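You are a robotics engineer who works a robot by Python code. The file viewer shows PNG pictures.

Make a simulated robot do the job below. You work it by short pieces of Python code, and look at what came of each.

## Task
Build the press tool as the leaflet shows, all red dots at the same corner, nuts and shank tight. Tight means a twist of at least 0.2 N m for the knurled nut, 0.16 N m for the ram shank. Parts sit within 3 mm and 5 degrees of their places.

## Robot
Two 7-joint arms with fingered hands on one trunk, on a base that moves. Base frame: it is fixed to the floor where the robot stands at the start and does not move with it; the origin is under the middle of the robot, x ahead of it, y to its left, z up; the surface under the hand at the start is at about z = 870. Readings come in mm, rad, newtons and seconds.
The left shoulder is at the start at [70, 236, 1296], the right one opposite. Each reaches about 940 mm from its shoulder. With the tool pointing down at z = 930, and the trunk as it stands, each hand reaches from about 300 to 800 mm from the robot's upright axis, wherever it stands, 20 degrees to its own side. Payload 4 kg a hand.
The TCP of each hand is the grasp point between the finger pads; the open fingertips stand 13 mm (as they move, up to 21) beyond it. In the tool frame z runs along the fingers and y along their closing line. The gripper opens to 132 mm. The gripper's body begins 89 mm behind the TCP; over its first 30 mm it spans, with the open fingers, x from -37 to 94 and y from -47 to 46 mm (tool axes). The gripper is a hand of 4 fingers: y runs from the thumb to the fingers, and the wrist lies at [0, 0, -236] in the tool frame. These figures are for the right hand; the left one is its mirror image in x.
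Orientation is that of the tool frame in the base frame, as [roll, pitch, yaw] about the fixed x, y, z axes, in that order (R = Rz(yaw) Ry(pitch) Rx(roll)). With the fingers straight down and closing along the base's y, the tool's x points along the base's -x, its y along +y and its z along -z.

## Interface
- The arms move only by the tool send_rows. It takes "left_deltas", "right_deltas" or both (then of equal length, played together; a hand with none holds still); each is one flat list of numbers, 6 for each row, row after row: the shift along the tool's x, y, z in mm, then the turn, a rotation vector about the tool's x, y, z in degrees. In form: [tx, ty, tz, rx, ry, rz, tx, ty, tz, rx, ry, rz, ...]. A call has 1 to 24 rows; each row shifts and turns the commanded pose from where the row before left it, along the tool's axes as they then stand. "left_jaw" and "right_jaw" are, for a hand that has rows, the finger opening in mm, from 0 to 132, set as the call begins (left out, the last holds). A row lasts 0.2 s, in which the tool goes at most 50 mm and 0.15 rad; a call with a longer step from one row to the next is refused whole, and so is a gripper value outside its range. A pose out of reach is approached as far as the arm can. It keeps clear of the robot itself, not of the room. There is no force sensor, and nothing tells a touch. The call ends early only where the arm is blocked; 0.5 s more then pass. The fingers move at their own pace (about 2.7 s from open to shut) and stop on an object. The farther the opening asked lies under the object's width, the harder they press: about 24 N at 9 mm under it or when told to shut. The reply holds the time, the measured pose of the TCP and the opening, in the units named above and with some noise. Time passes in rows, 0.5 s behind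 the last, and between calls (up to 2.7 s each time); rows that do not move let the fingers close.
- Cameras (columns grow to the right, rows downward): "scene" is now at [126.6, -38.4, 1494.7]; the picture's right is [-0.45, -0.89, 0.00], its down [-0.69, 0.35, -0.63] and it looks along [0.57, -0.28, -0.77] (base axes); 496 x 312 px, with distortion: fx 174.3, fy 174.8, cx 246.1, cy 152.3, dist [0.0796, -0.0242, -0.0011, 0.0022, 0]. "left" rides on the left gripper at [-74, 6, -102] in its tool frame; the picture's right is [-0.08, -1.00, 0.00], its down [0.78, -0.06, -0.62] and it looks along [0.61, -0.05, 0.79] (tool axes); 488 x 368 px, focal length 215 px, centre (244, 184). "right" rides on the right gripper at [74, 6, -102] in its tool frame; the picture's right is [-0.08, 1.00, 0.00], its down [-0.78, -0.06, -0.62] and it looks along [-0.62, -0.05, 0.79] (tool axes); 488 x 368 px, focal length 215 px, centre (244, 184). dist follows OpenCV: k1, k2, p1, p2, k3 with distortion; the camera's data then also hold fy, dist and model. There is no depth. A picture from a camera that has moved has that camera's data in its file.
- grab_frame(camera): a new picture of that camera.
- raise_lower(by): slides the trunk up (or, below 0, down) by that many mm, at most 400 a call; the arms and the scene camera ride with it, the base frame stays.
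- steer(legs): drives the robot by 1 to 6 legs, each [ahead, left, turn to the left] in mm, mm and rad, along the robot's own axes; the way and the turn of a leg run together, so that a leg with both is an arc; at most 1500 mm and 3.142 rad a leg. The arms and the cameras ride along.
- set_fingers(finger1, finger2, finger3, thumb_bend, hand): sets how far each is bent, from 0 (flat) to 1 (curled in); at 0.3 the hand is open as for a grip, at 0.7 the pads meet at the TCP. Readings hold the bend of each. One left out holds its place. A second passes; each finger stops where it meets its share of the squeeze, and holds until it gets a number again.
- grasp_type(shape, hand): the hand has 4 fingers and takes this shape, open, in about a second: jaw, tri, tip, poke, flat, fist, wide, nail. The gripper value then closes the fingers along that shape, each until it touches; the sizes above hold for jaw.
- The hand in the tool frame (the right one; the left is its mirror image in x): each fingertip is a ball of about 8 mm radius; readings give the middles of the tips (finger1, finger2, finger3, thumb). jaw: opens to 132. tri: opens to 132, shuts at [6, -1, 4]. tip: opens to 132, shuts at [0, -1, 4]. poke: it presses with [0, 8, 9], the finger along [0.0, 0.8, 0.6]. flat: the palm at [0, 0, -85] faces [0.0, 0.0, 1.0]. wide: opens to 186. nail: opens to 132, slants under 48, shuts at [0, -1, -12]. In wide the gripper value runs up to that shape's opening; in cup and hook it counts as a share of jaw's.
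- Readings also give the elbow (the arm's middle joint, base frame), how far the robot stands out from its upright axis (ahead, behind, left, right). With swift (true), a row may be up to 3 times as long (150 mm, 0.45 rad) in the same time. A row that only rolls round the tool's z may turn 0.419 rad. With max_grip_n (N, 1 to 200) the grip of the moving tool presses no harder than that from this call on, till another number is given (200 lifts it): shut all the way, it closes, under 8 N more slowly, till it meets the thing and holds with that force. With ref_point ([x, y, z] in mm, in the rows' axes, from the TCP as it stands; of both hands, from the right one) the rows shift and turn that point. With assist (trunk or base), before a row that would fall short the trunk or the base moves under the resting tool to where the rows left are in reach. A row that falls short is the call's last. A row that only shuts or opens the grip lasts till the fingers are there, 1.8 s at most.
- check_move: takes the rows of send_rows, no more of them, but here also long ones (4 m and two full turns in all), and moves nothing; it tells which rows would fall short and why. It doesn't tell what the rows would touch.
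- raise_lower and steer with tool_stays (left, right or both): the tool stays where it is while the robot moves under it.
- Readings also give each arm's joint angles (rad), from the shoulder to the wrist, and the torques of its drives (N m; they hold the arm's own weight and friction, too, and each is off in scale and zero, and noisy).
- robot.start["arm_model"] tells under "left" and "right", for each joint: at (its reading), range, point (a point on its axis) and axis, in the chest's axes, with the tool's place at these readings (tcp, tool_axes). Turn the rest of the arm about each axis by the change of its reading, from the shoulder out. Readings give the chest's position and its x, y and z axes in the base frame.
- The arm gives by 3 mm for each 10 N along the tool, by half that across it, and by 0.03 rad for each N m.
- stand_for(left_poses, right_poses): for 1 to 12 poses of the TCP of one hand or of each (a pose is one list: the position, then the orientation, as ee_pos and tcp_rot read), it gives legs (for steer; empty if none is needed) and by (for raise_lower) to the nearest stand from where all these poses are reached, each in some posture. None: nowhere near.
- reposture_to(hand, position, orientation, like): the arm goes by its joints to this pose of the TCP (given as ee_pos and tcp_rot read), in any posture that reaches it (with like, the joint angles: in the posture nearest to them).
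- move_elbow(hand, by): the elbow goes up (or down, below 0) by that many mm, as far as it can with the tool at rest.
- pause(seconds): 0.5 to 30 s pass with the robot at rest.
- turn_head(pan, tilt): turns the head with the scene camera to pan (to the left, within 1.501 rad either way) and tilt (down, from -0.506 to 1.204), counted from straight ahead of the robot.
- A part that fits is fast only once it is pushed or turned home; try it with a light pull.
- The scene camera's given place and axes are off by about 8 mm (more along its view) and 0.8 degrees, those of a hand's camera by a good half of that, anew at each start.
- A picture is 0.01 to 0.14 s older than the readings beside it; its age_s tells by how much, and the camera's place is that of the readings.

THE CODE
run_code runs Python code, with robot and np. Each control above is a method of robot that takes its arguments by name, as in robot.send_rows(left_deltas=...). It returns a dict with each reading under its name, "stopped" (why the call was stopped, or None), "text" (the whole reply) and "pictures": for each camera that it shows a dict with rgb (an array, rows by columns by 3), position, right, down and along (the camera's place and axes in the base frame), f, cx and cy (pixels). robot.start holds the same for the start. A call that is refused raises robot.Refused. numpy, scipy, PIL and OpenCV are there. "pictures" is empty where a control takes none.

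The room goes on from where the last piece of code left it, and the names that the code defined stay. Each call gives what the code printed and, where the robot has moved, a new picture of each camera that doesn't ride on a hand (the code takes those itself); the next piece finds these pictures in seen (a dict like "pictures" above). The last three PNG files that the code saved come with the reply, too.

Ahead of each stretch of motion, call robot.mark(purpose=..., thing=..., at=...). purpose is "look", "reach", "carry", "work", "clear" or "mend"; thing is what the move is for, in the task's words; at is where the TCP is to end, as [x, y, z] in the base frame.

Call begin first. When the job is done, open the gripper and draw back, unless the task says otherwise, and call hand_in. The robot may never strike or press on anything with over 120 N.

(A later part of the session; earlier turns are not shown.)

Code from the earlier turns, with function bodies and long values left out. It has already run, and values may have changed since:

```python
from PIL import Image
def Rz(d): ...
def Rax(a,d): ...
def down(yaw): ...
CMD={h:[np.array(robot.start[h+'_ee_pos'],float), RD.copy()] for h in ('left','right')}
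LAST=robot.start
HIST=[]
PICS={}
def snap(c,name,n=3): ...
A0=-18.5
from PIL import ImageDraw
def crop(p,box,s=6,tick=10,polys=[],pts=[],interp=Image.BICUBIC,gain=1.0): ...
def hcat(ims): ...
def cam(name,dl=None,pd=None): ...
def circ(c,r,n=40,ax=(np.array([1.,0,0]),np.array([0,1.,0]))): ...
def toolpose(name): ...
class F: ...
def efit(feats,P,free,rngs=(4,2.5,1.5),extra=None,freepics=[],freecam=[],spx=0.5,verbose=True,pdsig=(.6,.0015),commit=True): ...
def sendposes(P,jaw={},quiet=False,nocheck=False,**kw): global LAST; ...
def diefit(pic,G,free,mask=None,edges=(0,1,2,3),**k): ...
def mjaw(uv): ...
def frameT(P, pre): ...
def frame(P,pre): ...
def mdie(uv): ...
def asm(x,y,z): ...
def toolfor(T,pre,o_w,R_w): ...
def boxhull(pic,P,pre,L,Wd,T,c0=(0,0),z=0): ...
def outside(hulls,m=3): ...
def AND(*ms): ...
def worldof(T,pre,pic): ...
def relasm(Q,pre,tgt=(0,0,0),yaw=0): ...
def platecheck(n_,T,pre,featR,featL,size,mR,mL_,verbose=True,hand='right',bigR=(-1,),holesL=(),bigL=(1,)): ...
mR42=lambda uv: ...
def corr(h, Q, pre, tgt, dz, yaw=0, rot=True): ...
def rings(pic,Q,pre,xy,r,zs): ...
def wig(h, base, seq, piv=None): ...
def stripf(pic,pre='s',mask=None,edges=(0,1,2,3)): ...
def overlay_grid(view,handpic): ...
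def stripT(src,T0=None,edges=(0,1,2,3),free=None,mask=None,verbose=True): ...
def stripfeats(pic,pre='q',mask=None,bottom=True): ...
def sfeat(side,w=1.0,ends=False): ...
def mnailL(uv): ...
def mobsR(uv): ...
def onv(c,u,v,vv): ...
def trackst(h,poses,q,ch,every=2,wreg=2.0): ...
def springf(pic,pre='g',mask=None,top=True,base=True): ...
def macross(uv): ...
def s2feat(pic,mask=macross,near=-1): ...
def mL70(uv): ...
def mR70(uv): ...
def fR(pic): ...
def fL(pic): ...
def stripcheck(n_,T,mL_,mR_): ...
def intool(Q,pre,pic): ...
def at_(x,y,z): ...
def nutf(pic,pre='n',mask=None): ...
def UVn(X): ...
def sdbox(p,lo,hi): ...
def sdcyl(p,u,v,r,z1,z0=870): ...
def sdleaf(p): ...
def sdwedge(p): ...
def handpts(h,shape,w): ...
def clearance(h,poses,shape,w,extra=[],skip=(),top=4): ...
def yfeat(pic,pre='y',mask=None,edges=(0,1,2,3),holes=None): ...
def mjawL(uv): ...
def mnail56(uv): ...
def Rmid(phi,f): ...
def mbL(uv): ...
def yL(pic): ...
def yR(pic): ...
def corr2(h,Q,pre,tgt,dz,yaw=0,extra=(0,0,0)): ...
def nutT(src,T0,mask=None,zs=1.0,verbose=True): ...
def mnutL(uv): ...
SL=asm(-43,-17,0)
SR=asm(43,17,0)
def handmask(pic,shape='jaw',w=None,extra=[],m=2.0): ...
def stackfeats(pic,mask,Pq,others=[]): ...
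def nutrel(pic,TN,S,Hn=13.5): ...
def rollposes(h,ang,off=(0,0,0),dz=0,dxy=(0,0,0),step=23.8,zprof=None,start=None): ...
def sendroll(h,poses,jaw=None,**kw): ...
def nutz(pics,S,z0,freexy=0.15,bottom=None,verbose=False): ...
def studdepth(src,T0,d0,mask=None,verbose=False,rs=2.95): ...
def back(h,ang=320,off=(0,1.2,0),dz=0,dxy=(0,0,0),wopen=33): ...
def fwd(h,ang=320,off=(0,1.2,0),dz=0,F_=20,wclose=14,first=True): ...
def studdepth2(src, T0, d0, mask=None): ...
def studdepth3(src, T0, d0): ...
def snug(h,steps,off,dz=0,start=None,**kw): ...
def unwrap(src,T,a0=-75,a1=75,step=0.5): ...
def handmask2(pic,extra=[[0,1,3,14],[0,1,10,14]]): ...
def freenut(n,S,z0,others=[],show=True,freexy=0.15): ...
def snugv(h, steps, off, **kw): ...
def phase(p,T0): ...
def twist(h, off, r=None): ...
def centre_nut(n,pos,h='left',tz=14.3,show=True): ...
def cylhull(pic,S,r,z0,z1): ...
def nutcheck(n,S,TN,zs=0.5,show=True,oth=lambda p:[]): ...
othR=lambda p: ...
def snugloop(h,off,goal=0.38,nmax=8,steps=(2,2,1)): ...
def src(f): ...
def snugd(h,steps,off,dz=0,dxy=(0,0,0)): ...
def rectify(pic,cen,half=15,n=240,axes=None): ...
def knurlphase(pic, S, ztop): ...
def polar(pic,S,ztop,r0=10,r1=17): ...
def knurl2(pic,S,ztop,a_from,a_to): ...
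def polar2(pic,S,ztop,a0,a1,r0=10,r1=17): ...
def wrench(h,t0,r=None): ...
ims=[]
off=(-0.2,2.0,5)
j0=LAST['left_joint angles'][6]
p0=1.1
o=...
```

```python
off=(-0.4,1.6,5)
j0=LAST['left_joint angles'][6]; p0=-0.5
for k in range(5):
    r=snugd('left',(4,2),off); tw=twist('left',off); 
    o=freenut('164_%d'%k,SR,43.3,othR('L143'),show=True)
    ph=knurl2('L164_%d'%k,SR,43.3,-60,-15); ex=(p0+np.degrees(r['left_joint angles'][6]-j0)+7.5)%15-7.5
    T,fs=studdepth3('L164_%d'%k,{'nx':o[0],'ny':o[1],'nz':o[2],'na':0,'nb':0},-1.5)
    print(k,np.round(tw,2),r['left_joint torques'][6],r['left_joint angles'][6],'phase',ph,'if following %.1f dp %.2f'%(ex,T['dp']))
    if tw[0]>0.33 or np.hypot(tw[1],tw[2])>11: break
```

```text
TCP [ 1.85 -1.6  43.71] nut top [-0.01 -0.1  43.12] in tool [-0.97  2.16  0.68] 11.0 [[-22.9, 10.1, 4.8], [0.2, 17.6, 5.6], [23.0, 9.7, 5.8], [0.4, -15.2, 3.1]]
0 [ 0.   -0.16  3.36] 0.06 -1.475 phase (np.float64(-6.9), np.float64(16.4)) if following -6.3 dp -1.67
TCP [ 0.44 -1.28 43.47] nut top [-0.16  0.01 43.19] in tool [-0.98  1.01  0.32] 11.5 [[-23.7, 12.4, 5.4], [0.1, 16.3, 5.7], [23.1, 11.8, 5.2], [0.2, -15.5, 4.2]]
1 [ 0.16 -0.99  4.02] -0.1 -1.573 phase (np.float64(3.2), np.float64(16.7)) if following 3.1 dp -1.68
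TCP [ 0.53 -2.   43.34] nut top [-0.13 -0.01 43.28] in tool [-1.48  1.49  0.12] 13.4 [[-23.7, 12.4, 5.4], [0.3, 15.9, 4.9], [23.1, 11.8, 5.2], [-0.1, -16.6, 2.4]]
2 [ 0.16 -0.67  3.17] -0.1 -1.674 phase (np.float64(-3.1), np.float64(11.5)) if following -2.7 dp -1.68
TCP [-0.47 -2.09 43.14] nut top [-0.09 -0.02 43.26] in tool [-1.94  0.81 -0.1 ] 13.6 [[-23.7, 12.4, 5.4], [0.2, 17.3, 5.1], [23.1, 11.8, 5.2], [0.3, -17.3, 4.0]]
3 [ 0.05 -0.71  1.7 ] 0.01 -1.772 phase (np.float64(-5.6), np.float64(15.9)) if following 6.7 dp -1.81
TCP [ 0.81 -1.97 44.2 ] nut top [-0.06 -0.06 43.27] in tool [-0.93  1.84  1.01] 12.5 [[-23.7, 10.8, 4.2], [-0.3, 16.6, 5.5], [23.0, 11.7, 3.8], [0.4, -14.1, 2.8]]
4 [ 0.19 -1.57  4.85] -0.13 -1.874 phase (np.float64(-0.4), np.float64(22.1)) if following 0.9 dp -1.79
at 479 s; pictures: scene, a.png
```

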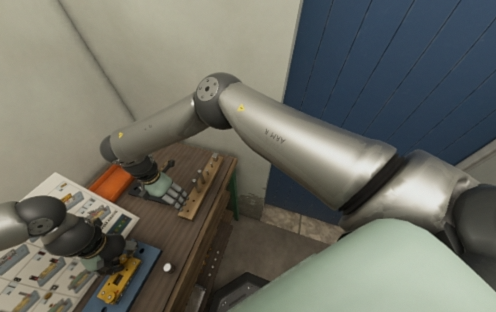

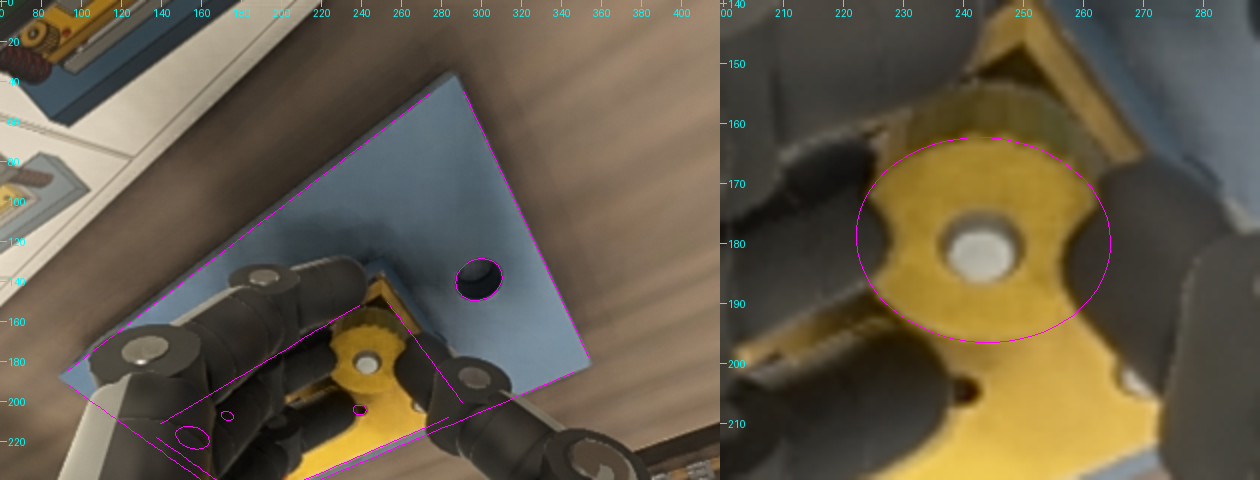

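```python
off=(-0.6,1.6,5)
j0=LAST['left_joint angles'][6]; p0=-0.4
for k in range(5):
    r=snugd('left',(4,5,2),off); tw=twist('left',off); 
    o=freenut('165_%d'%k,SR,43.2,othR('L143'),show=True)
    ph=knurl2('L165_%d'%k,SR,43.2,-60,-15); ex=(p0+np.degrees(r['left_joint angles'][6]-j0)+7.5)%15-7.5
    T,fs=studdepth3('L165_%d'%k,{'nx':o[0],'ny':o[1],'nz':o[2],'na':0,'nb':0},-1.8)
    print(k,np.round(tw,2),r['left_joint torques'][6],r['left_joint angles'][6],'phase',ph,'if following %.1f dp %.2f'%(ex,T['dp']))
    if tw[0]>0.33 or np.hypot(tw[1],tw[2])>11: break
```

```text
TCP [-0.1  -2.71 43.58] nut top [ 0.03 -0.17 43.01] in tool [-1.74  1.84  0.62] 11.1 [[-23.0, 12.0, 4.9], [-0.3, 16.6, 5.5], [23.3, 12.5, 5.5], [-0.4, -15.5, 2.6]]
0 [ 0.17 -0.01  3.  ] -0.11 -2.058 phase (np.float64(6.9), np.float64(34.8)) if following 4.1 dp -1.66
TCP [-5.77 -5.17 43.36] nut top [ 0.01 -0.   42.97] in tool [-7.55  1.77  0.4 ] 12.1 [[-23.0, 12.0, 4.9], [-0.3, 16.6, 5.5], [23.3, 12.5, 5.5], [0.2, -14.0, 3.1]]
1 [ 0.03 -9.67 -0.75] 0.02 -2.257 phase (np.float64(-2.4), np.float64(33.7)) if following -7.3 dp -1.96
TCP [-6.24 -4.69 43.35] nut top [-0.03 -0.14 43.01] in tool [-7.31  2.37  0.41] 12.7 [[-23.0, 12.0, 4.9], [0.5, 15.7, 4.9], [23.3, 12.5, 5.5], [0.2, -14.0, 3.1]]
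2 [  0.32 -13.51   0.61] -0.28 -2.442 phase (np.float64(7.3), np.float64(30.8)) if following -2.9 dp -1.74
at 483 s; pictures: scene, a.png
```

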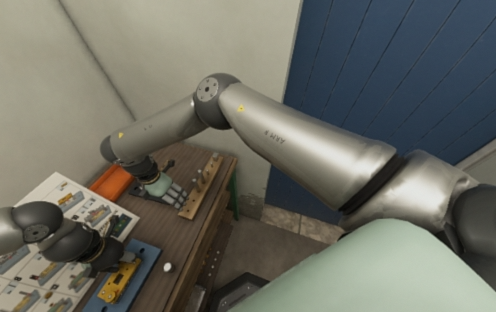

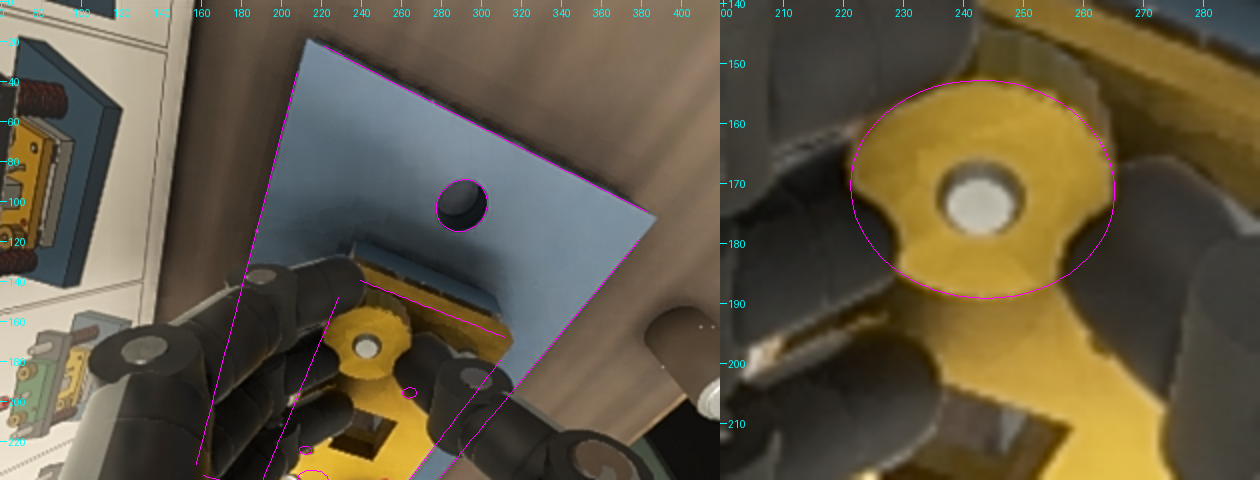

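```python
j0=LAST['left_joint angles'][6]; p0=7.3
for k in range(3):
    off=(-1.5,1.8,5) if k==0 else (-5.0,1.8,5)
    r=snugd('left',(3,3,1),off,dxy=(3.5,0,0) if k==0 else (0,0,0)); tw=twist('left',(-8,2,5)); 
    o=freenut('166_%d'%k,SR,43.0,othR('L143'),show=True)
    ph=knurl2('L166_%d'%k,SR,43.0,-60,-15); ex=(p0+np.degrees(r['left_joint angles'][6]-j0)+7.5)%15-7.5
    T,fs=studdepth3('L166_%d'%k,{'nx':o[0],'ny':o[1],'nz':o[2],'na':0,'nb':0},-1.8)
    print(k,np.round(tw,2),r['left_joint torques'][6],r['left_joint angles'][6],'phase',ph,'if following %.1f dp %.2f'%(ex,T['dp']))
    if tw[0]>0.36 or np.hypot(tw[1],tw[2])>15: break
```

```text
TCP [-8.21 -4.41 44.06] nut top [ 0.    0.04 43.15] in tool [-8.92  2.73  1.01] 11.8 [[-23.0, 12.0, 4.9], [0.5, 15.7, 4.9], [23.0, 12.8, 4.8], [0.2, -15.1, 3.1]]
0 [ 0.04 -6.81  1.35] 0.02 -2.555 phase (np.float64(7.1), np.float64(20.8)) if following 0.8 dp -1.85
TCP [-10.81  -2.74  43.3 ] nut top [-0.    0.05 43.17] in tool [-10.96   2.13   0.13] 11.9 [[-23.4, 13.0, 6.4], [-0.2, 14.0, 4.6], [23.0, 12.8, 4.8], [-0.4, -14.2, 3.3]]
1 [  0.04 -12.43  -0.81] -0.01 -2.698 phase (np.float64(-3.1), np.float64(20.3)) if following -7.4 dp -1.94
TCP [-12.19  -1.04  43.06] nut top [-0.    0.07 43.06] in tool [-12.11   1.79  -0.02] 11.1 [[-23.1, 14.5, 5.7], [-0.3, 12.7, 5.6], [23.4, 10.9, 5.0], [0.8, -12.0, 1.7]]
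2 [ -0.04 -17.07  -2.8 ] 0.05 -2.82 phase (np.float64(-4.1), np.float64(24.2)) if following 0.6 dp -1.98
at 486 s; pictures: scene, a.png
```

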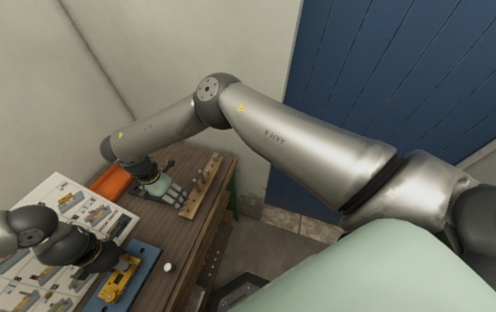

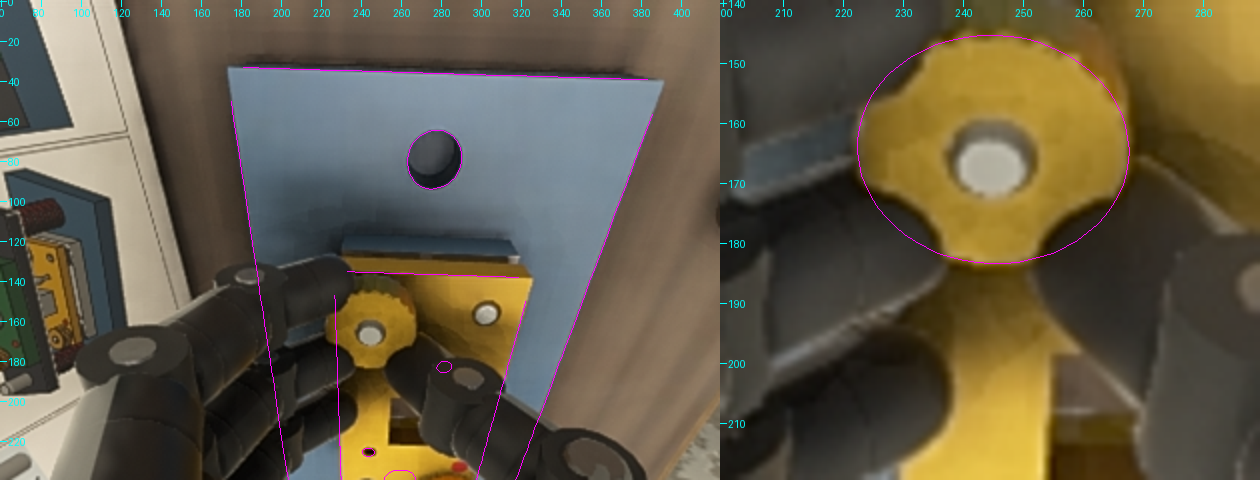

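```python
def phiof(C): return np.degrees(np.arctan2(*(Rz(-A0)@C@[-1,0,0])[[1,0]]))
def regrip(h,S,ph1,tz,offN,err,tilt=-5,wopen=33,lift=2.0,ph0=None):
    c,C=CMD[h]; ph0=phiof(C) if ph0 is None else ph0; offN=np.array(offN,float)
    t0=np.degrees(np.arcsin(-C[2,1]))
    cen0=c+C@offN; cen1=S+[0,0,tz-offN[2]]-err
    n=max(3,int(np.ceil(abs(ph1-ph0)/22+1))); ss=np.cumsum([.5]+[1]*(n-2)+[.5]); ss/=ss[-1]; ps=[(c,C)]*2
    for s_ in ss:
        Rr=down(A0+ph0+(ph1-ph0)*s_)@Rax([1,0,0],t0+(tilt-t0)*s_); cen=cen0+(cen1-cen0)*min(1,1.5*s_)+[0,0,lift*np.sin(np.pi*s_)]
        ps.append((cen-Rr@offN,Rr))
    return sendposes({h:ps},{h:wopen},swift=True)
print(np.degrees(np.arcsin(-CMD['left'][1][2,1])),phiof(CMD['left'][1]))
robot.mark(purpose='reach',thing='right knurled nut',at=[float(x) for x in SR+[0,0,43]])
regrip('left',SR,60,42.8,(1.0,1.2,5),np.array([-0.5,2.5,4.5]))
o=freenut('167',SR,43.0,othR('L143')); T,fs=studdepth3('L167',{'nx':o[0],'ny':o[1],'nz':o[2],'na':0,'nb':0},-1.8); print(T['dp'],knurlphase('L167',SR,43.0),knurl2('L167',SR,43.0,-60,-15))
```

```text
-2.5000000000000013 -93.01999999999998
left t=489.4 pos [ 525.8 -206.3  946.3] err [-1.7  5.4  4.4] roterr [ 0.28  0.4  -0.04] w 34.8 q [ 1.46  0.9  -1.97  1.96 -1.17 -0.15 -0.28] tau [15.47, 1.45, 9.14, 0.57, 0.86, -0.64, 0.24]
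TCP [-2.49  0.46 41.94] nut top [ 0.08 -0.01 42.32] in tool [ 2.45 -0.84 -0.46] 34.8 [[-22.9, 23.8, 4.4], [-0.6, 24.3, 5.7], [22.9, 30.6, 5.4], [-0.1, -27.8, 4.0]]
-2.295956634270141 (np.float64(-6.874694383567076), np.float64(21.017967560025344)) (np.float64(-7.5), np.float64(26.2))
at 489 s; pictures: scene, a.png
```

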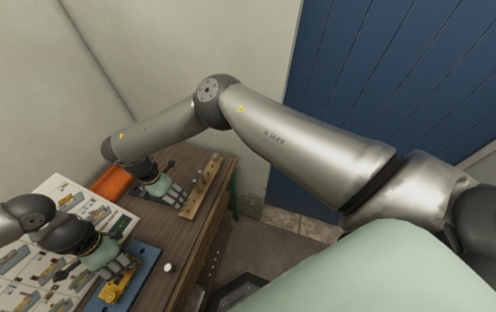

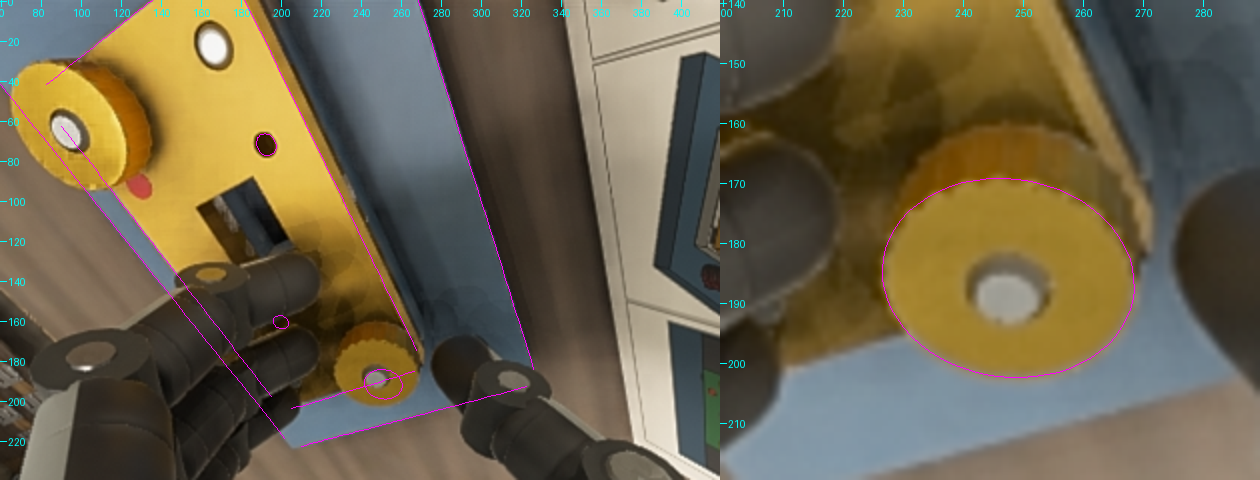

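```python
c,C=CMD['left']
sendposes({'left':[(c+[0,0,1.5],C),(c+[0,0,2.6],C)]},{})
o=freenut('168',SR,43.0,othR('L143')); T,fs=studdepth3('L168',{'nx':o[0],'ny':o[1],'nz':o[2],'na':0,'nb':0},-1.8); print(T['dp'],knurlphase('L168',SR,43.0),knurl2('L168',SR,43.0,-60,-15))
```

```text
left t=490.9 pos [ 525.  -208.9  951.4] err [-2.5  2.8  6.9] roterr [ 0.06  0.13 -0.16] w 33.4 q [ 1.47  0.9  -1.96  1.96 -1.18 -0.15 -0.28] tau [14.33, 0.97, 7.28, 1.69, -0.01, 0.1, -0.02]
TCP [-0.03  1.09 45.8 ] nut top [ 0.02  0.03 42.63] in tool [0.57 0.58 3.24] 33.4 [[-22.9, 23.8, 4.4], [-0.6, 24.3, 5.7], [22.9, 25.0, 5.1], [-0.1, -27.8, 4.0]]
-1.672589370929571 (np.float64(-6.486192322458326), np.float64(22.93461295797083)) (np.float64(-7.3), np.float64(29.7))
at 491 s; pictures: scene, a.png
```

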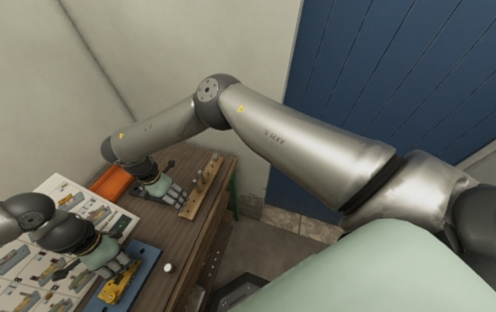

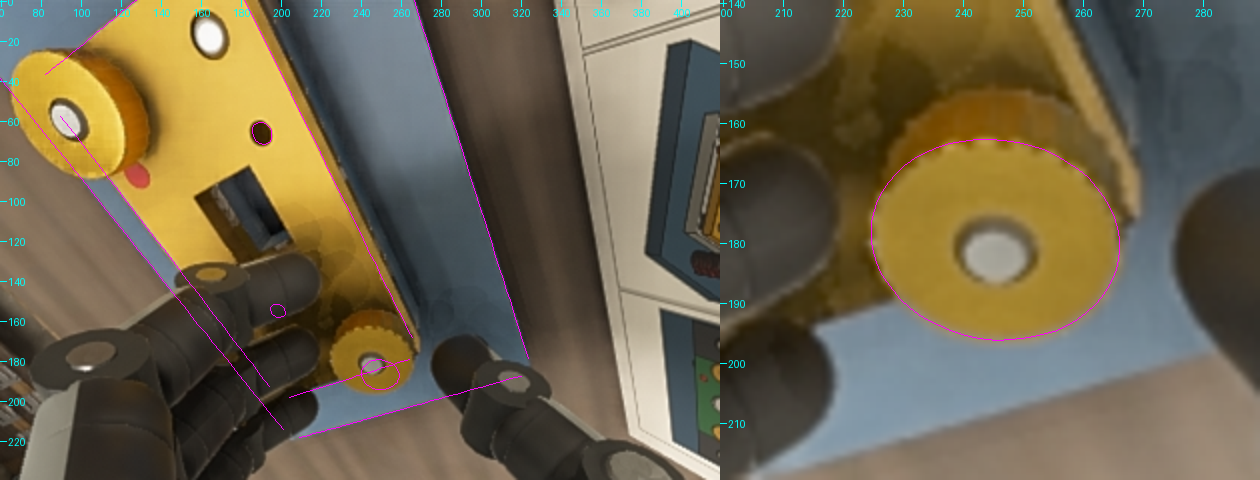

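```python
c,C=CMD['left']
p1=c-[0,0,2.4]+C@[-0.4,-0.5,0]
robot.mark(purpose='work',thing='tighten the right knurled nut',at=[float(x) for x in SR+[0,0,43.2]])
sendposes({'left':[(p1,C)]*7},{'left':9},max_grip_n=200,quiet=True)
o=freenut('169',SR,43.0,othR('L143'),show=False); ph=knurl2('L169',SR,42.8,-60,-15); print(np.round(twist('left',(0,1.8,5)),2),ph)
def turnlog(tag,S,ztop,p0,n,steps,off,oth,goal=0.34,drift=4.5):
    j0=LAST['left_joint angles'][6]; yaw0=None; tot=0
    for k in range(n):
        r=snugd('left',steps,off); tot+=sum(steps)
        o=freenut('%s_%d'%(tag,k),S,ztop,oth,show=True); tw=twist('left',(o[0],o[1],5))
        ph=knurl2('L%s_%d'%(tag,k),S,ztop,-60,-15); ex=(p0-tot+7.5)%15-7.5
        print(k,np.round(tw,2),'j7',r['left_joint angles'][6],'phase',ph[0],ph[1],'lag %.1f'%((ph[0]-ex+4)%15-4))
        if tw[0]>goal or np.hypot(tw[1],tw[2])>11 or abs(o[0]-off[0])>drift: break
    return ph[0]
pl=turnlog('170',SR,42.8,ph[0],5,(3,2.5,0.5),(o[0],o[1],5),othR('L143'))
```

```text
TCP [ 0.81  3.35 42.73] nut top [ 0.04 -0.02 42.65] in tool [1.04 3.28 0.41] 17.7 [[-23.0, 9.0, 1.4], [0.2, 19.7, 6.1], [23.5, 9.2, 2.7], [-0.4, -15.4, 2.0]]
[-0.05 -0.47  3.25] (np.float64(7.2), np.float64(26.3))
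TCP [ 1.3   3.69 43.31] nut top [ 0.13  0.08 42.88] in tool [1.16 3.55 0.78] 14.0 [[-22.8, 6.6, 1.3], [-0.5, 19.1, 4.9], [23.0, 5.5, 1.1], [0.3, -14.9, 3.2]]
0 [-0.03 -0.82  3.9 ] j7 -0.377 phase 7.1 16.8 lag 5.9
TCP [ 1.1   3.36 43.54] nut top [ 0.16  0.05 42.89] in tool [1.49 3.03 0.93] 14.7 [[-21.9, 6.2, 2.4], [-0.5, 19.1, 4.9], [23.3, 7.8, 1.7], [0.3, -14.9, 3.2]]
1 [0.14 1.11 3.3 ] j7 -0.466 phase 6.8 33.3 lag -3.4
TCP [ 1.42  2.86 43.47] nut top [ 0.19  0.02 42.83] in tool [1.28 2.75 0.9 ] 13.2 [[-23.3, 8.0, 3.1], [-0.5, 19.1, 4.9], [23.2, 6.6, 3.1], [0.3, -14.9, 3.2]]
2 [0.17 0.81 2.97] j7 -0.562 phase -7.3 18.0 lag 3.5
TCP [ 1.5   2.39 43.68] nut top [ 0.11  0.   42.59] in tool [1.08 2.44 1.32] 13.2 [[-22.8, 8.4, 3.3], [-0.5, 19.1, 4.9], [22.6, 7.8, 2.5], [0.6, -15.8, 4.1]]
3 [0.14 1.18 2.02] j7 -0.651 phase -6.7 26.8 lag 10.1
TCP [ 1.1   2.81 43.65] nut top [ 0.07 -0.03 42.78] in tool [1.91 2.25 1.08] 13.3 [[-22.8, 8.4, 3.3], [-0.5, 19.1, 4.9], [22.6, 7.8, 2.5], [0.6, -15.8, 4.1]]
4 [0.17 3.04 2.16] j7 -0.742 phase -6.7 21.1 lag 1.1
at 497 s; pictures: scene, a.png
```

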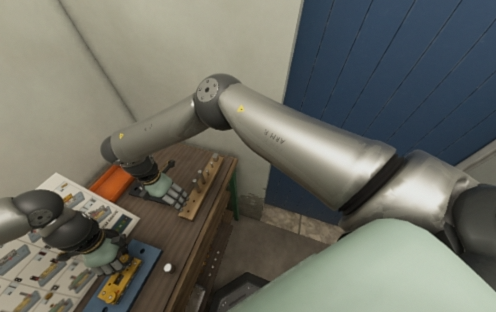

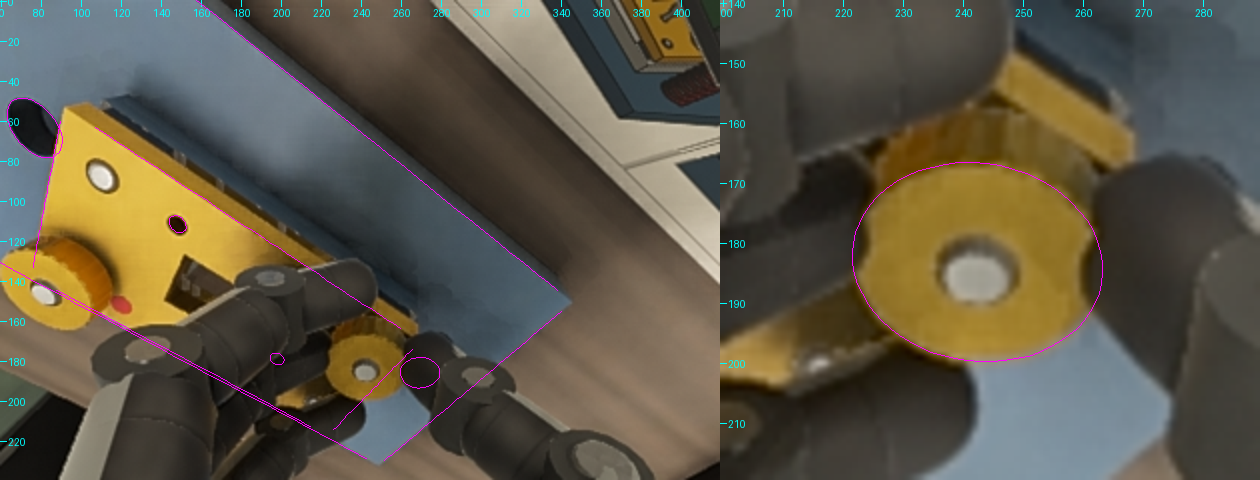

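```python
c,C=CMD['left']
sendposes({'left':[(c+C@[0.8,-0.5,0]-[0,0,0.6],C)]*3},{'left':5},quiet=True)
o=freenut('171',SR,43.0,othR('L143'),show=False); ph=knurl2('L171',SR,42.8,-60,-15); print(np.round(twist('left',(0,1.8,5)),2),ph)
pl=turnlog('172',SR,42.8,ph[0],4,(3,2),(o[0],o[1],5),othR('L143'))
```

```text
TCP [ 2.07  3.44 43.18] nut top [ 0.18 -0.05 43.  ] in tool [2.07 3.36 0.47] 11.9 [[-23.3, 4.4, 0.8], [0.0, 21.1, 6.1], [23.3, 3.0, 0.9], [0.2, -14.6, 3.2]]
[0.15 6.12 4.02] (np.float64(-7.1), np.float64(10.2))
TCP [ 1.73  5.54 42.56] nut top [ 0.05 -0.01 42.66] in tool [4.31 3.86 0.22] 11.1 [[-23.3, 4.4, 0.8], [0.3, 16.7, 4.6], [23.2, 4.5, 1.1], [-0.6, -10.1, 0.2]]
0 [-0.09  9.18  3.7 ] j7 -0.826 phase -4.7 13.8 lag 7.4
TCP [ 2.69  4.33 43.55] nut top [-0.   -0.13 43.11] in tool [3.25 4.02 0.78] 8.8 [[-23.2, 5.2, 3.3], [0.6, 17.5, 6.1], [23.1, 4.2, 3.2], [-0.7, -9.5, 2.4]]
1 [ 0.41 12.64  3.47] j7 -0.895 phase -5.3 5.8 lag -3.2
at 500 s; pictures: scene, a.png
```

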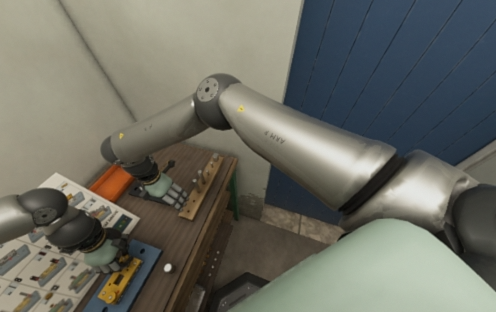

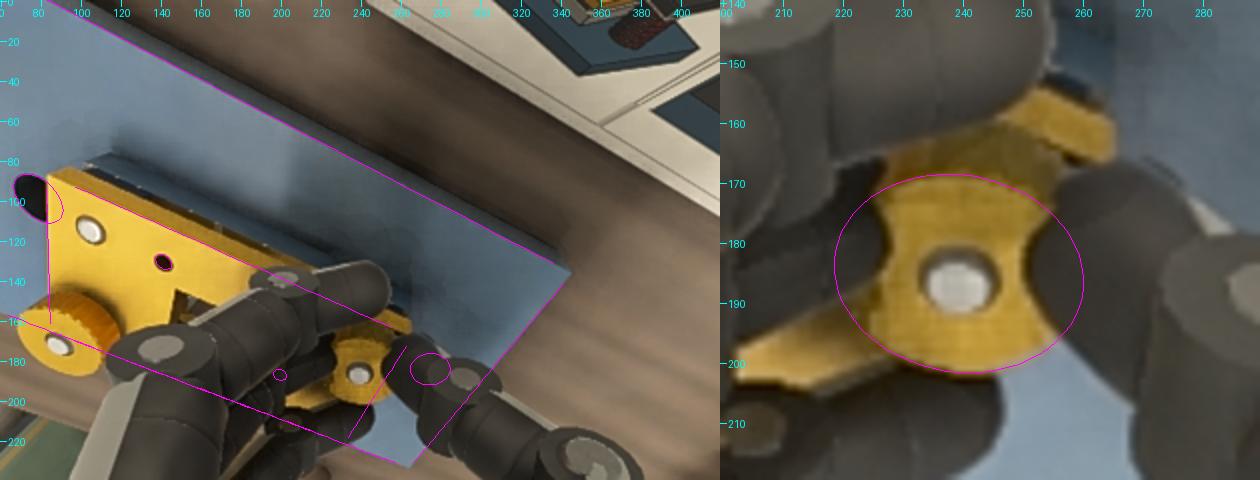

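```python
c,C=CMD['left']
robot.mark(purpose='clear',thing='right knurled nut',at=[float(x) for x in SR+[0,0,50]])
sendposes({'left':[(c,C),(c,C),(c+[0,0,2],C),(c+[0,0,5],C)]},{'left':33},quiet=True)
o=freenut('173',SR,43.0,othR('L143')); T,fs=studdepth3('L173',{'nx':o[0],'ny':o[1],'nz':o[2],'na':0,'nb':0},-1.8); print(T['dp'],knurlphase('L173',SR,42.8),knurl2('L173',SR,42.8,-60,-15))
for n in('L168','L170_3','L170_4'): print(n,knurlphase(n,SR,42.8),knurl2(n,SR,42.8,-60,-15))
for h in HIST[-6:]: print(h['time_s'],h['left_joint torques'][4:])
```

```text
TCP [ 2.49  0.77 47.62] nut top [ 0.23  0.04 42.98] in tool [-0.09  1.94  4.83] 32.9 [[-23.0, 24.8, 4.4], [-0.2, 25.6, 5.5], [23.1, 24.3, 4.9], [0.1, -27.1, 4.1]]
-1.3060651941617991 (np.float64(5.636955138743346), np.float64(14.984301175907925)) (np.float64(4.5), np.float64(23.6))
L168 (np.float64(-6.474928506655587), np.float64(17.54940307806059)) (np.float64(-7.4), np.float64(25.6))
L170_3 (np.float64(-6.4280720430883305), np.float64(20.144232838582205)) (np.float64(-6.7), np.float64(26.8))
L170_4 (np.float64(-6.400495179851259), np.float64(9.444646256474302)) (np.float64(-6.7), np.float64(21.1))
496.3 [0.03, 0.56, -0.08]
497.1 [0.28, 0.88, -0.1]
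497.8 [0.52, 1.71, -0.08]
498.7 [0.97, 2.23, 0.17]
499.6 [1.29, 2.9, -0.31]
502.0 [-0.14, 0.12, 0.04]
at 502 s; pictures: scene, a.png
```

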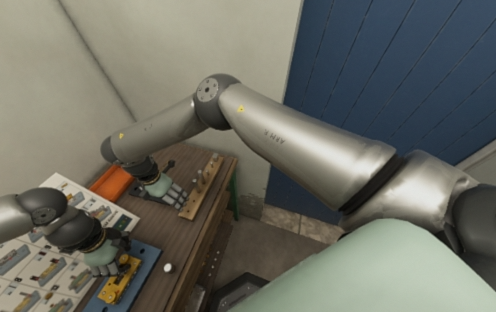

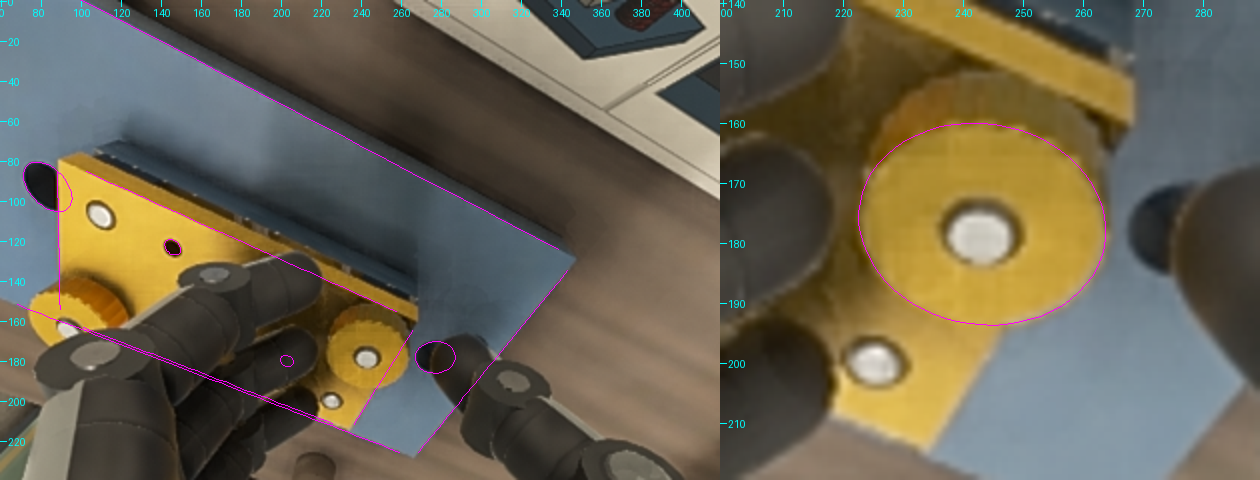

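```python
def dp2(n,S,z0=43.2,show=None):
    # outline of the nut's top (teeth averaged) and centroid of the stud's bright top
    c=cam(n); N={'nx':S[0],'ny':S[1],'nz':S[2]+z0,'nR':12.4,'nr':4.15}
    m=handmask(n,'jaw',m=1.0) if PICS[n]['read']['left_gripper_width']<28 else None
    f=F(n,lambda P,c:circ([P['nx'],P['ny'],P['nz']],P['nR'],120),m,minc=4)
    N=efit([f],N,{'nx':3,'ny':3,'nR':0.2},rngs=(3,2,1.5),verbose=False); o=np.array([N['nx'],N['ny'],N['nz']])
    a=rectify(n,o,half=7,n=140,axes=(np.array([1.,0,0]),np.array([0,1.,0]))).astype(float)[...,2]
    g=np.linspace(-7,7,140); X,Y=np.meshgrid(g,-g); hi=np.percentile(a,92); lo=np.percentile(a,40)
    w=np.clip((a-(lo+0.45*(hi-lo)))/(0.3*(hi-lo)),0,1); cx,cy=(w*X).sum()/w.sum(),(w*Y).sum()/w.sum()
    v=o-c['position']; hdir=v[:2]/np.linalg.norm(v[:2]); tn=np.linalg.norm(v[:2])/-v[2]
    return -(cx*hdir[0]+cy*hdir[1])/tn,(-cx*hdir[1]+cy*hdir[0]),N['nR'],np.sqrt(w.sum()*0.01/np.pi)
ims=[]
for n in ['L126','L130','L131','L135','L140','L145','L147','L153','L158','L161_5','L164_4','L166_2','L167','L168','L170_0','L170_4','L172_1','L173']:
    print(n,np.round(dp2(n,SR),2),round(phiof(PICS[n]['cmd'][1])))
for n in ['L161_5','L167','L168','L170_4','L173']:
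    a=Image.fromarray(rectify(n,SR+[0,0,45.2],half=7,n=240)); ImageDraw.Draw(a).text((3,3),n,fill=(255,0,0)); ims.append(a)
hcat(ims).save('a.png')
for n in ['L111','L112','L113','L116']:
    print(n,np.round(dp2(n,SL),2),PICS[n]['read']['time_s'],knurlphase(n,SL,43.6))
```

```text
L126 [-0.5   0.04 12.61  3.07] -142
L130 [-1.55  0.14 12.55  3.03] -47
L131 [-1.5   0.04 12.53  3.05] -47
L135 [-1.24  0.14 12.46  3.08] -25
L140 [-1.16  0.01 12.37  3.08] -22
L145 [-1.4  -0.02 12.6   3.03] -91
L147 [-1.4  -0.06 12.58  3.03] 150
L153 [-1.39 -0.07 12.68  3.04] 135
L158 [-1.43  0.02 12.63  3.07] 106
L161_5 [-1.69  0.14 12.45  3.04] 24
L164_4 [-1.61 -0.19 12.41  3.06] -39
L166_2 [-1.8  -0.32 12.47  3.06] -93
L167 [-2.21  0.19 12.38  3.08] 60
L168 [-1.87  0.23 12.48  3.05] 60
L170_0 [-1.55 -0.1  12.27  3.06] 54
L170_4 [-1.95  0.06 12.37  3.06] 30
L172_1 [-1.34  0.68 12.48  3.03] 20
L173 [-1.25 -0.06 12.45  3.03] 20
L111 [-1.75 -0.05 12.47  3.02] 309.5 (np.float64(4.747491310054003), np.float64(2.8272666455738054))
L112 [-1.52  0.   12.65  3.02] 311.3 (np.float64(6.8396973965612675), np.float64(31.98384795581612))
L113 [-1.33 -0.06 12.54  3.01] 314.5 (np.float64(6.71395804441946), np.float64(36.82062305109517))
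L116 [-1.48 -0.04 12.6   3.01] 322.9 (np.float64(-3.1911872262731786), np.float64(26.038591548207528))
at 502 s; pictures: a.png
```

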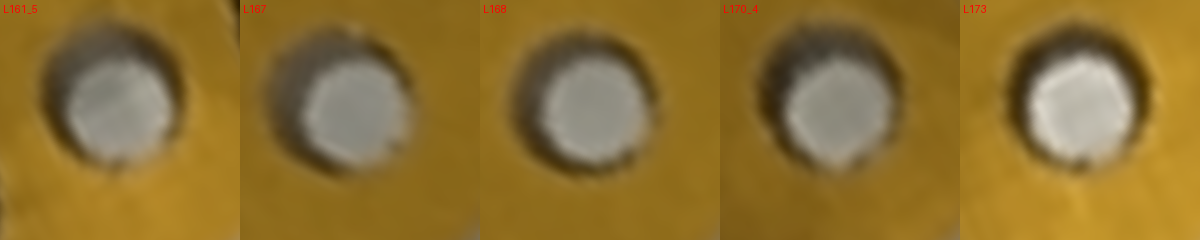

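```python
c,C=CMD['left']; P,R=toolpose('L173')
tgt=SR+[0,0,43.0-5]-R@np.array([0.0,1.8,5]); d=tgt-P; print(d)
robot.mark(purpose='work',thing='check the right knurled nut',at=[float(x) for x in tgt])
sendposes({'left':[(c+d*0.6,C),(c+d,C)]+[(c+d,C)]*5},{'left':9},quiet=True)
o=freenut('174',SR,43.0,othR('L143'),show=False); ph=knurl2('L174',SR,42.9,-60,-15); print(np.round(twist('left',(0,1.8,5)),2),ph)
pl=turnlog('175',SR,42.9,ph[0],3,(3,2),(o[0],o[1],5),othR('L143'))
```

```text
[ 0.13  0.36 -4.8 ]
TCP [ 4.1   0.81 42.81] nut top [ 0.11 -0.11 42.92] in tool [-0.5   4.05  0.24] 13.4 [[-22.7, 4.7, 2.9], [-0.5, 20.4, 5.7], [22.9, 5.7, 1.1], [-0.2, -15.0, 2.8]]
[-0.05 -1.15  5.28] (np.float64(6.3), np.float64(29.1))
TCP [ 3.52  0.44 42.95] nut top [ 0.19 -0.15 42.96] in tool [-0.29  3.36  0.29] 13.9 [[-23.7, 6.9, 3.2], [-0.5, 20.4, 5.7], [23.1, 9.3, 2.7], [-0.2, -15.0, 2.8]]
0 [ 0.01 -0.27  4.33] j7 -0.977 phase 5.8 22.7 lag 4.5
TCP [ 3.2  -0.36 42.94] nut top [ 0.18 -0.14 43.06] in tool [-0.74  2.93  0.14] 13.6 [[-23.7, 6.9, 3.2], [-0.5, 19.9, 6.4], [23.2, 8.1, 3.6], [0.6, -16.0, 2.6]]
1 [0.05 0.44 3.42] j7 -1.054 phase 6.6 20.1 lag 10.3
TCP [ 3.4  -1.05 42.96] nut top [ 0.17 -0.18 43.21] in tool [-1.15  3.15  0.02] 12.9 [[-22.8, 6.0, 2.8], [-0.5, 19.9, 6.4], [23.2, 8.1, 3.6], [0.2, -15.3, 3.2]]
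2 [0.07 1.17 3.16] j7 -1.131 phase 6.1 18.7 lag -0.2
at 507 s; pictures: scene, a.png
```

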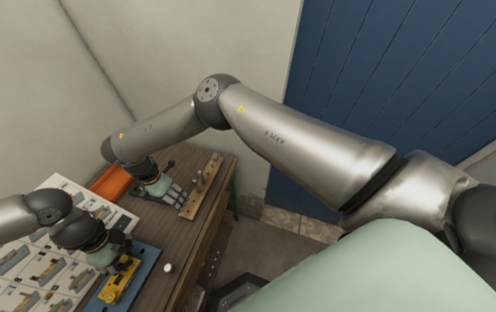

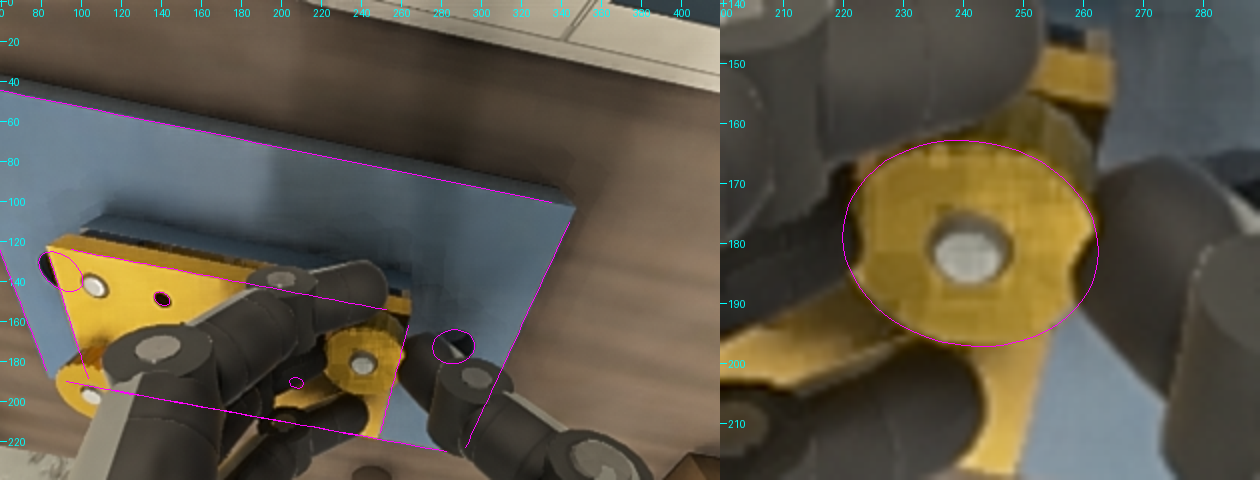

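```python
off=(-1.0,3.0,5)
c,C=CMD['left']; cen=c+C@np.array(off); ps=[]
for a_ in (2,4,6,8):
    R=Rz(-a_)@C; ps.append((cen-R@np.array(off)+C@[-0.6,-0.5,0]*a_/8,R))
sendposes({'left':ps},{'left':6},quiet=True)
o=freenut('176',SR,43.0,othR('L143'),show=True); ph=knurl2('L176',SR,42.9,-60,-15); print(np.round(twist('left',(o[0],o[1],5)),2),ph)
pl=turnlog('177',SR,42.9,ph[0],3,(3,2),(o[0],o[1],5),othR('L143'),goal=0.3,drift=3)
```

```text
TCP [ 3.93 -1.37 42.8 ] nut top [ 0.14 -0.18 43.2 ] in tool [-1.01  3.86 -0.06] 10.6 [[-23.4, 4.1, 2.1], [-0.5, 19.9, 6.4], [23.4, 5.2, 3.4], [0.4, -14.4, 2.9]]
[ 0.13 -0.44  3.04] (np.float64(4.6), np.float64(16.8))
TCP [ 3.44 -1.29 43.24] nut top [-0.   -0.15 43.42] in tool [-0.68  3.57  0.12] 11.1 [[-23.3, 4.2, 3.1], [-0.5, 19.9, 6.4], [22.7, 5.5, 2.7], [-0.2, -14.7, 3.8]]
0 [ 0.2  -0.34  2.97] j7 -1.332 phase -7.1 11.2 lag 8.3
TCP [ 3.42 -1.29 43.42] nut top [ 0.01 -0.21 43.39] in tool [-0.32  3.55  0.34] 10.9 [[-23.3, 4.2, 3.1], [0.1, 20.6, 6.6], [22.7, 5.5, 2.7], [-0.2, -14.7, 3.8]]
1 [0.23 1.72 2.4 ] j7 -1.393 phase 6.0 16.0 lag -3.6
TCP [ 3.03 -3.25 43.1 ] nut top [ 0.05 -0.12 43.25] in tool [-2.08  3.78  0.15] 10.9 [[-23.3, 4.2, 3.1], [0.1, 20.6, 6.6], [22.7, 5.5, 2.7], [-0.2, -14.7, 3.8]]
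2 [ 0.1  -1.75  4.82] j7 -1.477 phase 5.9 18.6 lag 1.3
at 510 s; pictures: scene, a.png
```

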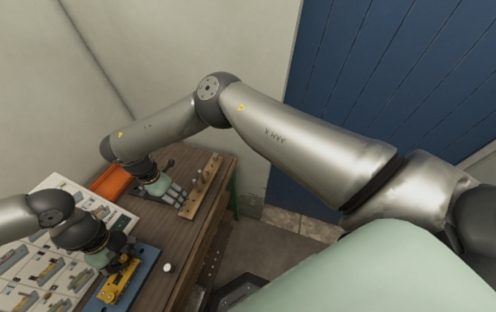

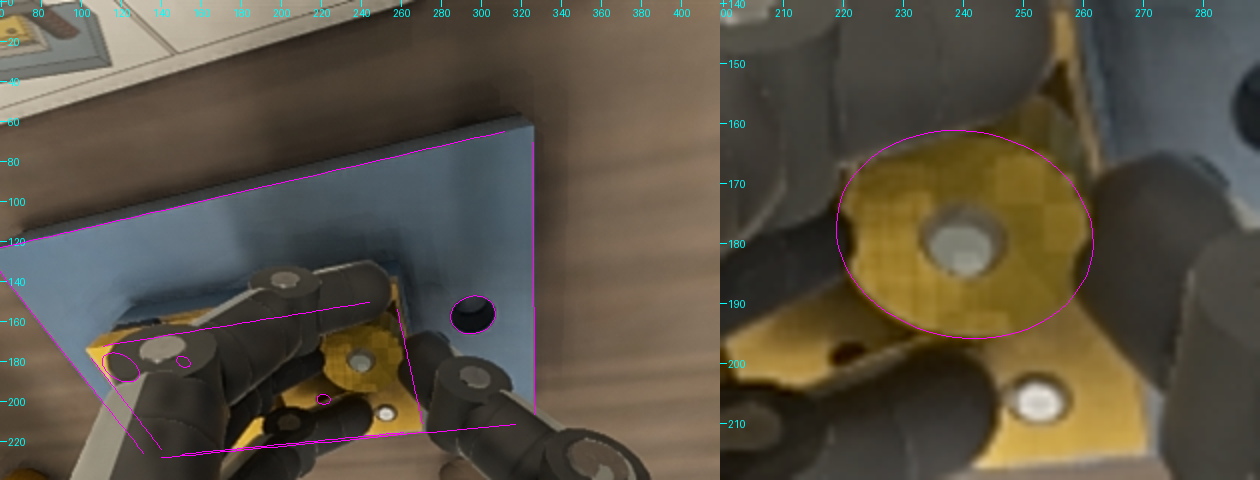

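```python
off=(-1.0,3.7,5)
c,C=CMD['left']; cen=c+C@np.array(off); ps=[]
for a_ in (1,2,4,6):
    R=Rz(-a_)@C; ps.append((cen-R@np.array(off)+C@[-0.8,-0.5,0]*a_/6,R))
sendposes({'left':ps},{'left':2.5},quiet=True)
o=freenut('178',SR,43.0,othR('L143'),show=True); ph=knurl2('L178',SR,42.9,-60,-15); tw=twist('left',(o[0],o[1],5)); print(np.round(tw,2),ph)
if tw[0]<0.29 and abs(o[0])<3.5: pl=turnlog('179',SR,42.9,ph[0],2,(3,2),(o[0],o[1],5),othR('L143'),goal=0.27,drift=2.5)
```

```text
TCP [ 3.13 -6.96 43.37] nut top [-0.05  0.05 43.27] in tool [-5.08  5.76  0.52] 5.6 [[-22.9, -2.2, 0.3], [0.2, 17.9, 5.5], [23.3, -0.3, -0.6], [0.5, -7.7, 1.0]]
[ 0.03 -7.39  9.  ] (np.float64(-7.1), np.float64(1.9))
at 511 s; pictures: scene, a.png
```

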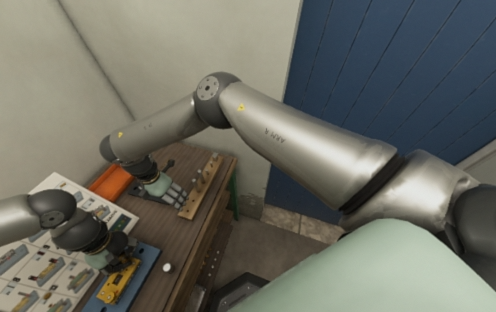

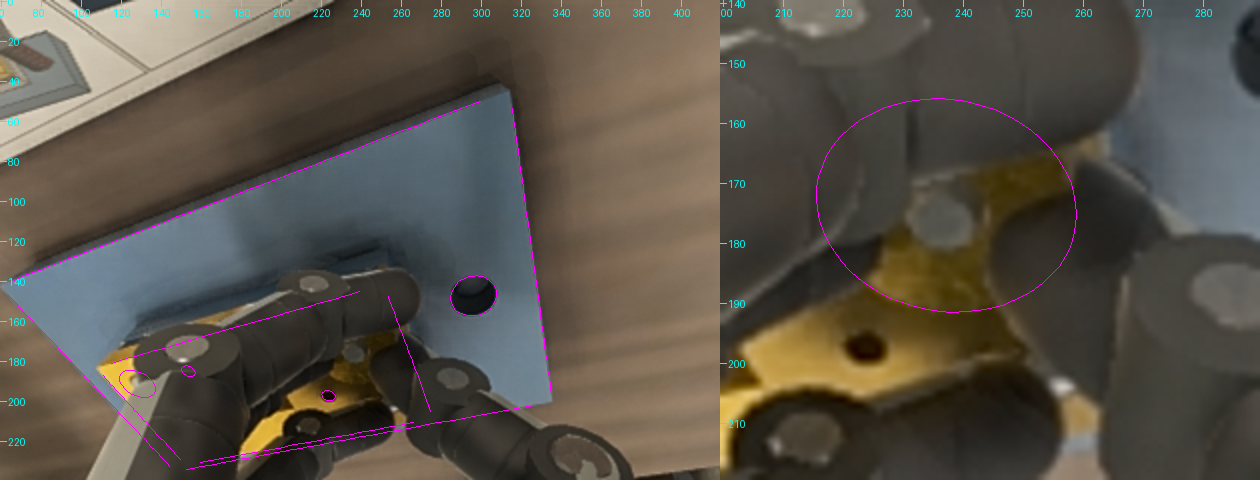

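```python
off=(-3.0,4.7,5)
c,C=CMD['left']; cen=c+C@np.array(off); ps=[]
for a_,z in ((3,0),(6,0),(8,0),(9,1),(9,3),(9,5)):
    R=Rz(-a_)@C; ps.append((cen-R@np.array(off)+[0,0,z]+C@[0,1.5,0]*a_/9,R))
robot.mark(purpose='clear',thing='right knurled nut',at=[float(x) for x in SR+[0,0,48]])
sendposes({'left':ps},{'left':33},quiet=True)
o=freenut('180',SR,43.0,othR('L143')); print(np.round(dp2('L180',SR),2),knurlphase('L180',SR,43.1),knurl2('L180',SR,43.1,-60,-15),phiof(CMD['left'][1]))
for n in('L173','L174','L175_2','L177_2'): print(n,knurlphase(n,SR,43.0),np.round(dp2(n,SR),2))
```

```text
TCP [ 0.89 -1.17 47.82] nut top [-0.22  0.03 43.21] in tool [-0.4   1.21  4.72] 34.1 [[-22.5, 24.5, 6.0], [-0.1, 24.4, 3.9], [22.9, 23.8, 4.4], [-0.4, -26.2, 2.5]]
[-1.54  0.1  12.41  3.02] (np.float64(-4.098247133203151), np.float64(10.413692435964313)) (np.float64(-7.3), np.float64(15.4)) -33.0
L173 (np.float64(5.876094686943684), np.float64(18.814259227034455)) [-1.25 -0.06 12.45  3.03]
L174 (np.float64(6.351188083896763), np.float64(15.572025738683156)) [-1.43  0.01 12.24  3.06]
L175_2 (np.float64(4.7842753163630665), np.float64(8.34636458721204)) [-1.46 -0.1  12.29  3.05]
L177_2 (np.float64(5.295759483926502), np.float64(5.076267753925754)) [-1.53 -0.38 12.38  3.06]
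at 513 s; pictures: scene, a.png
```

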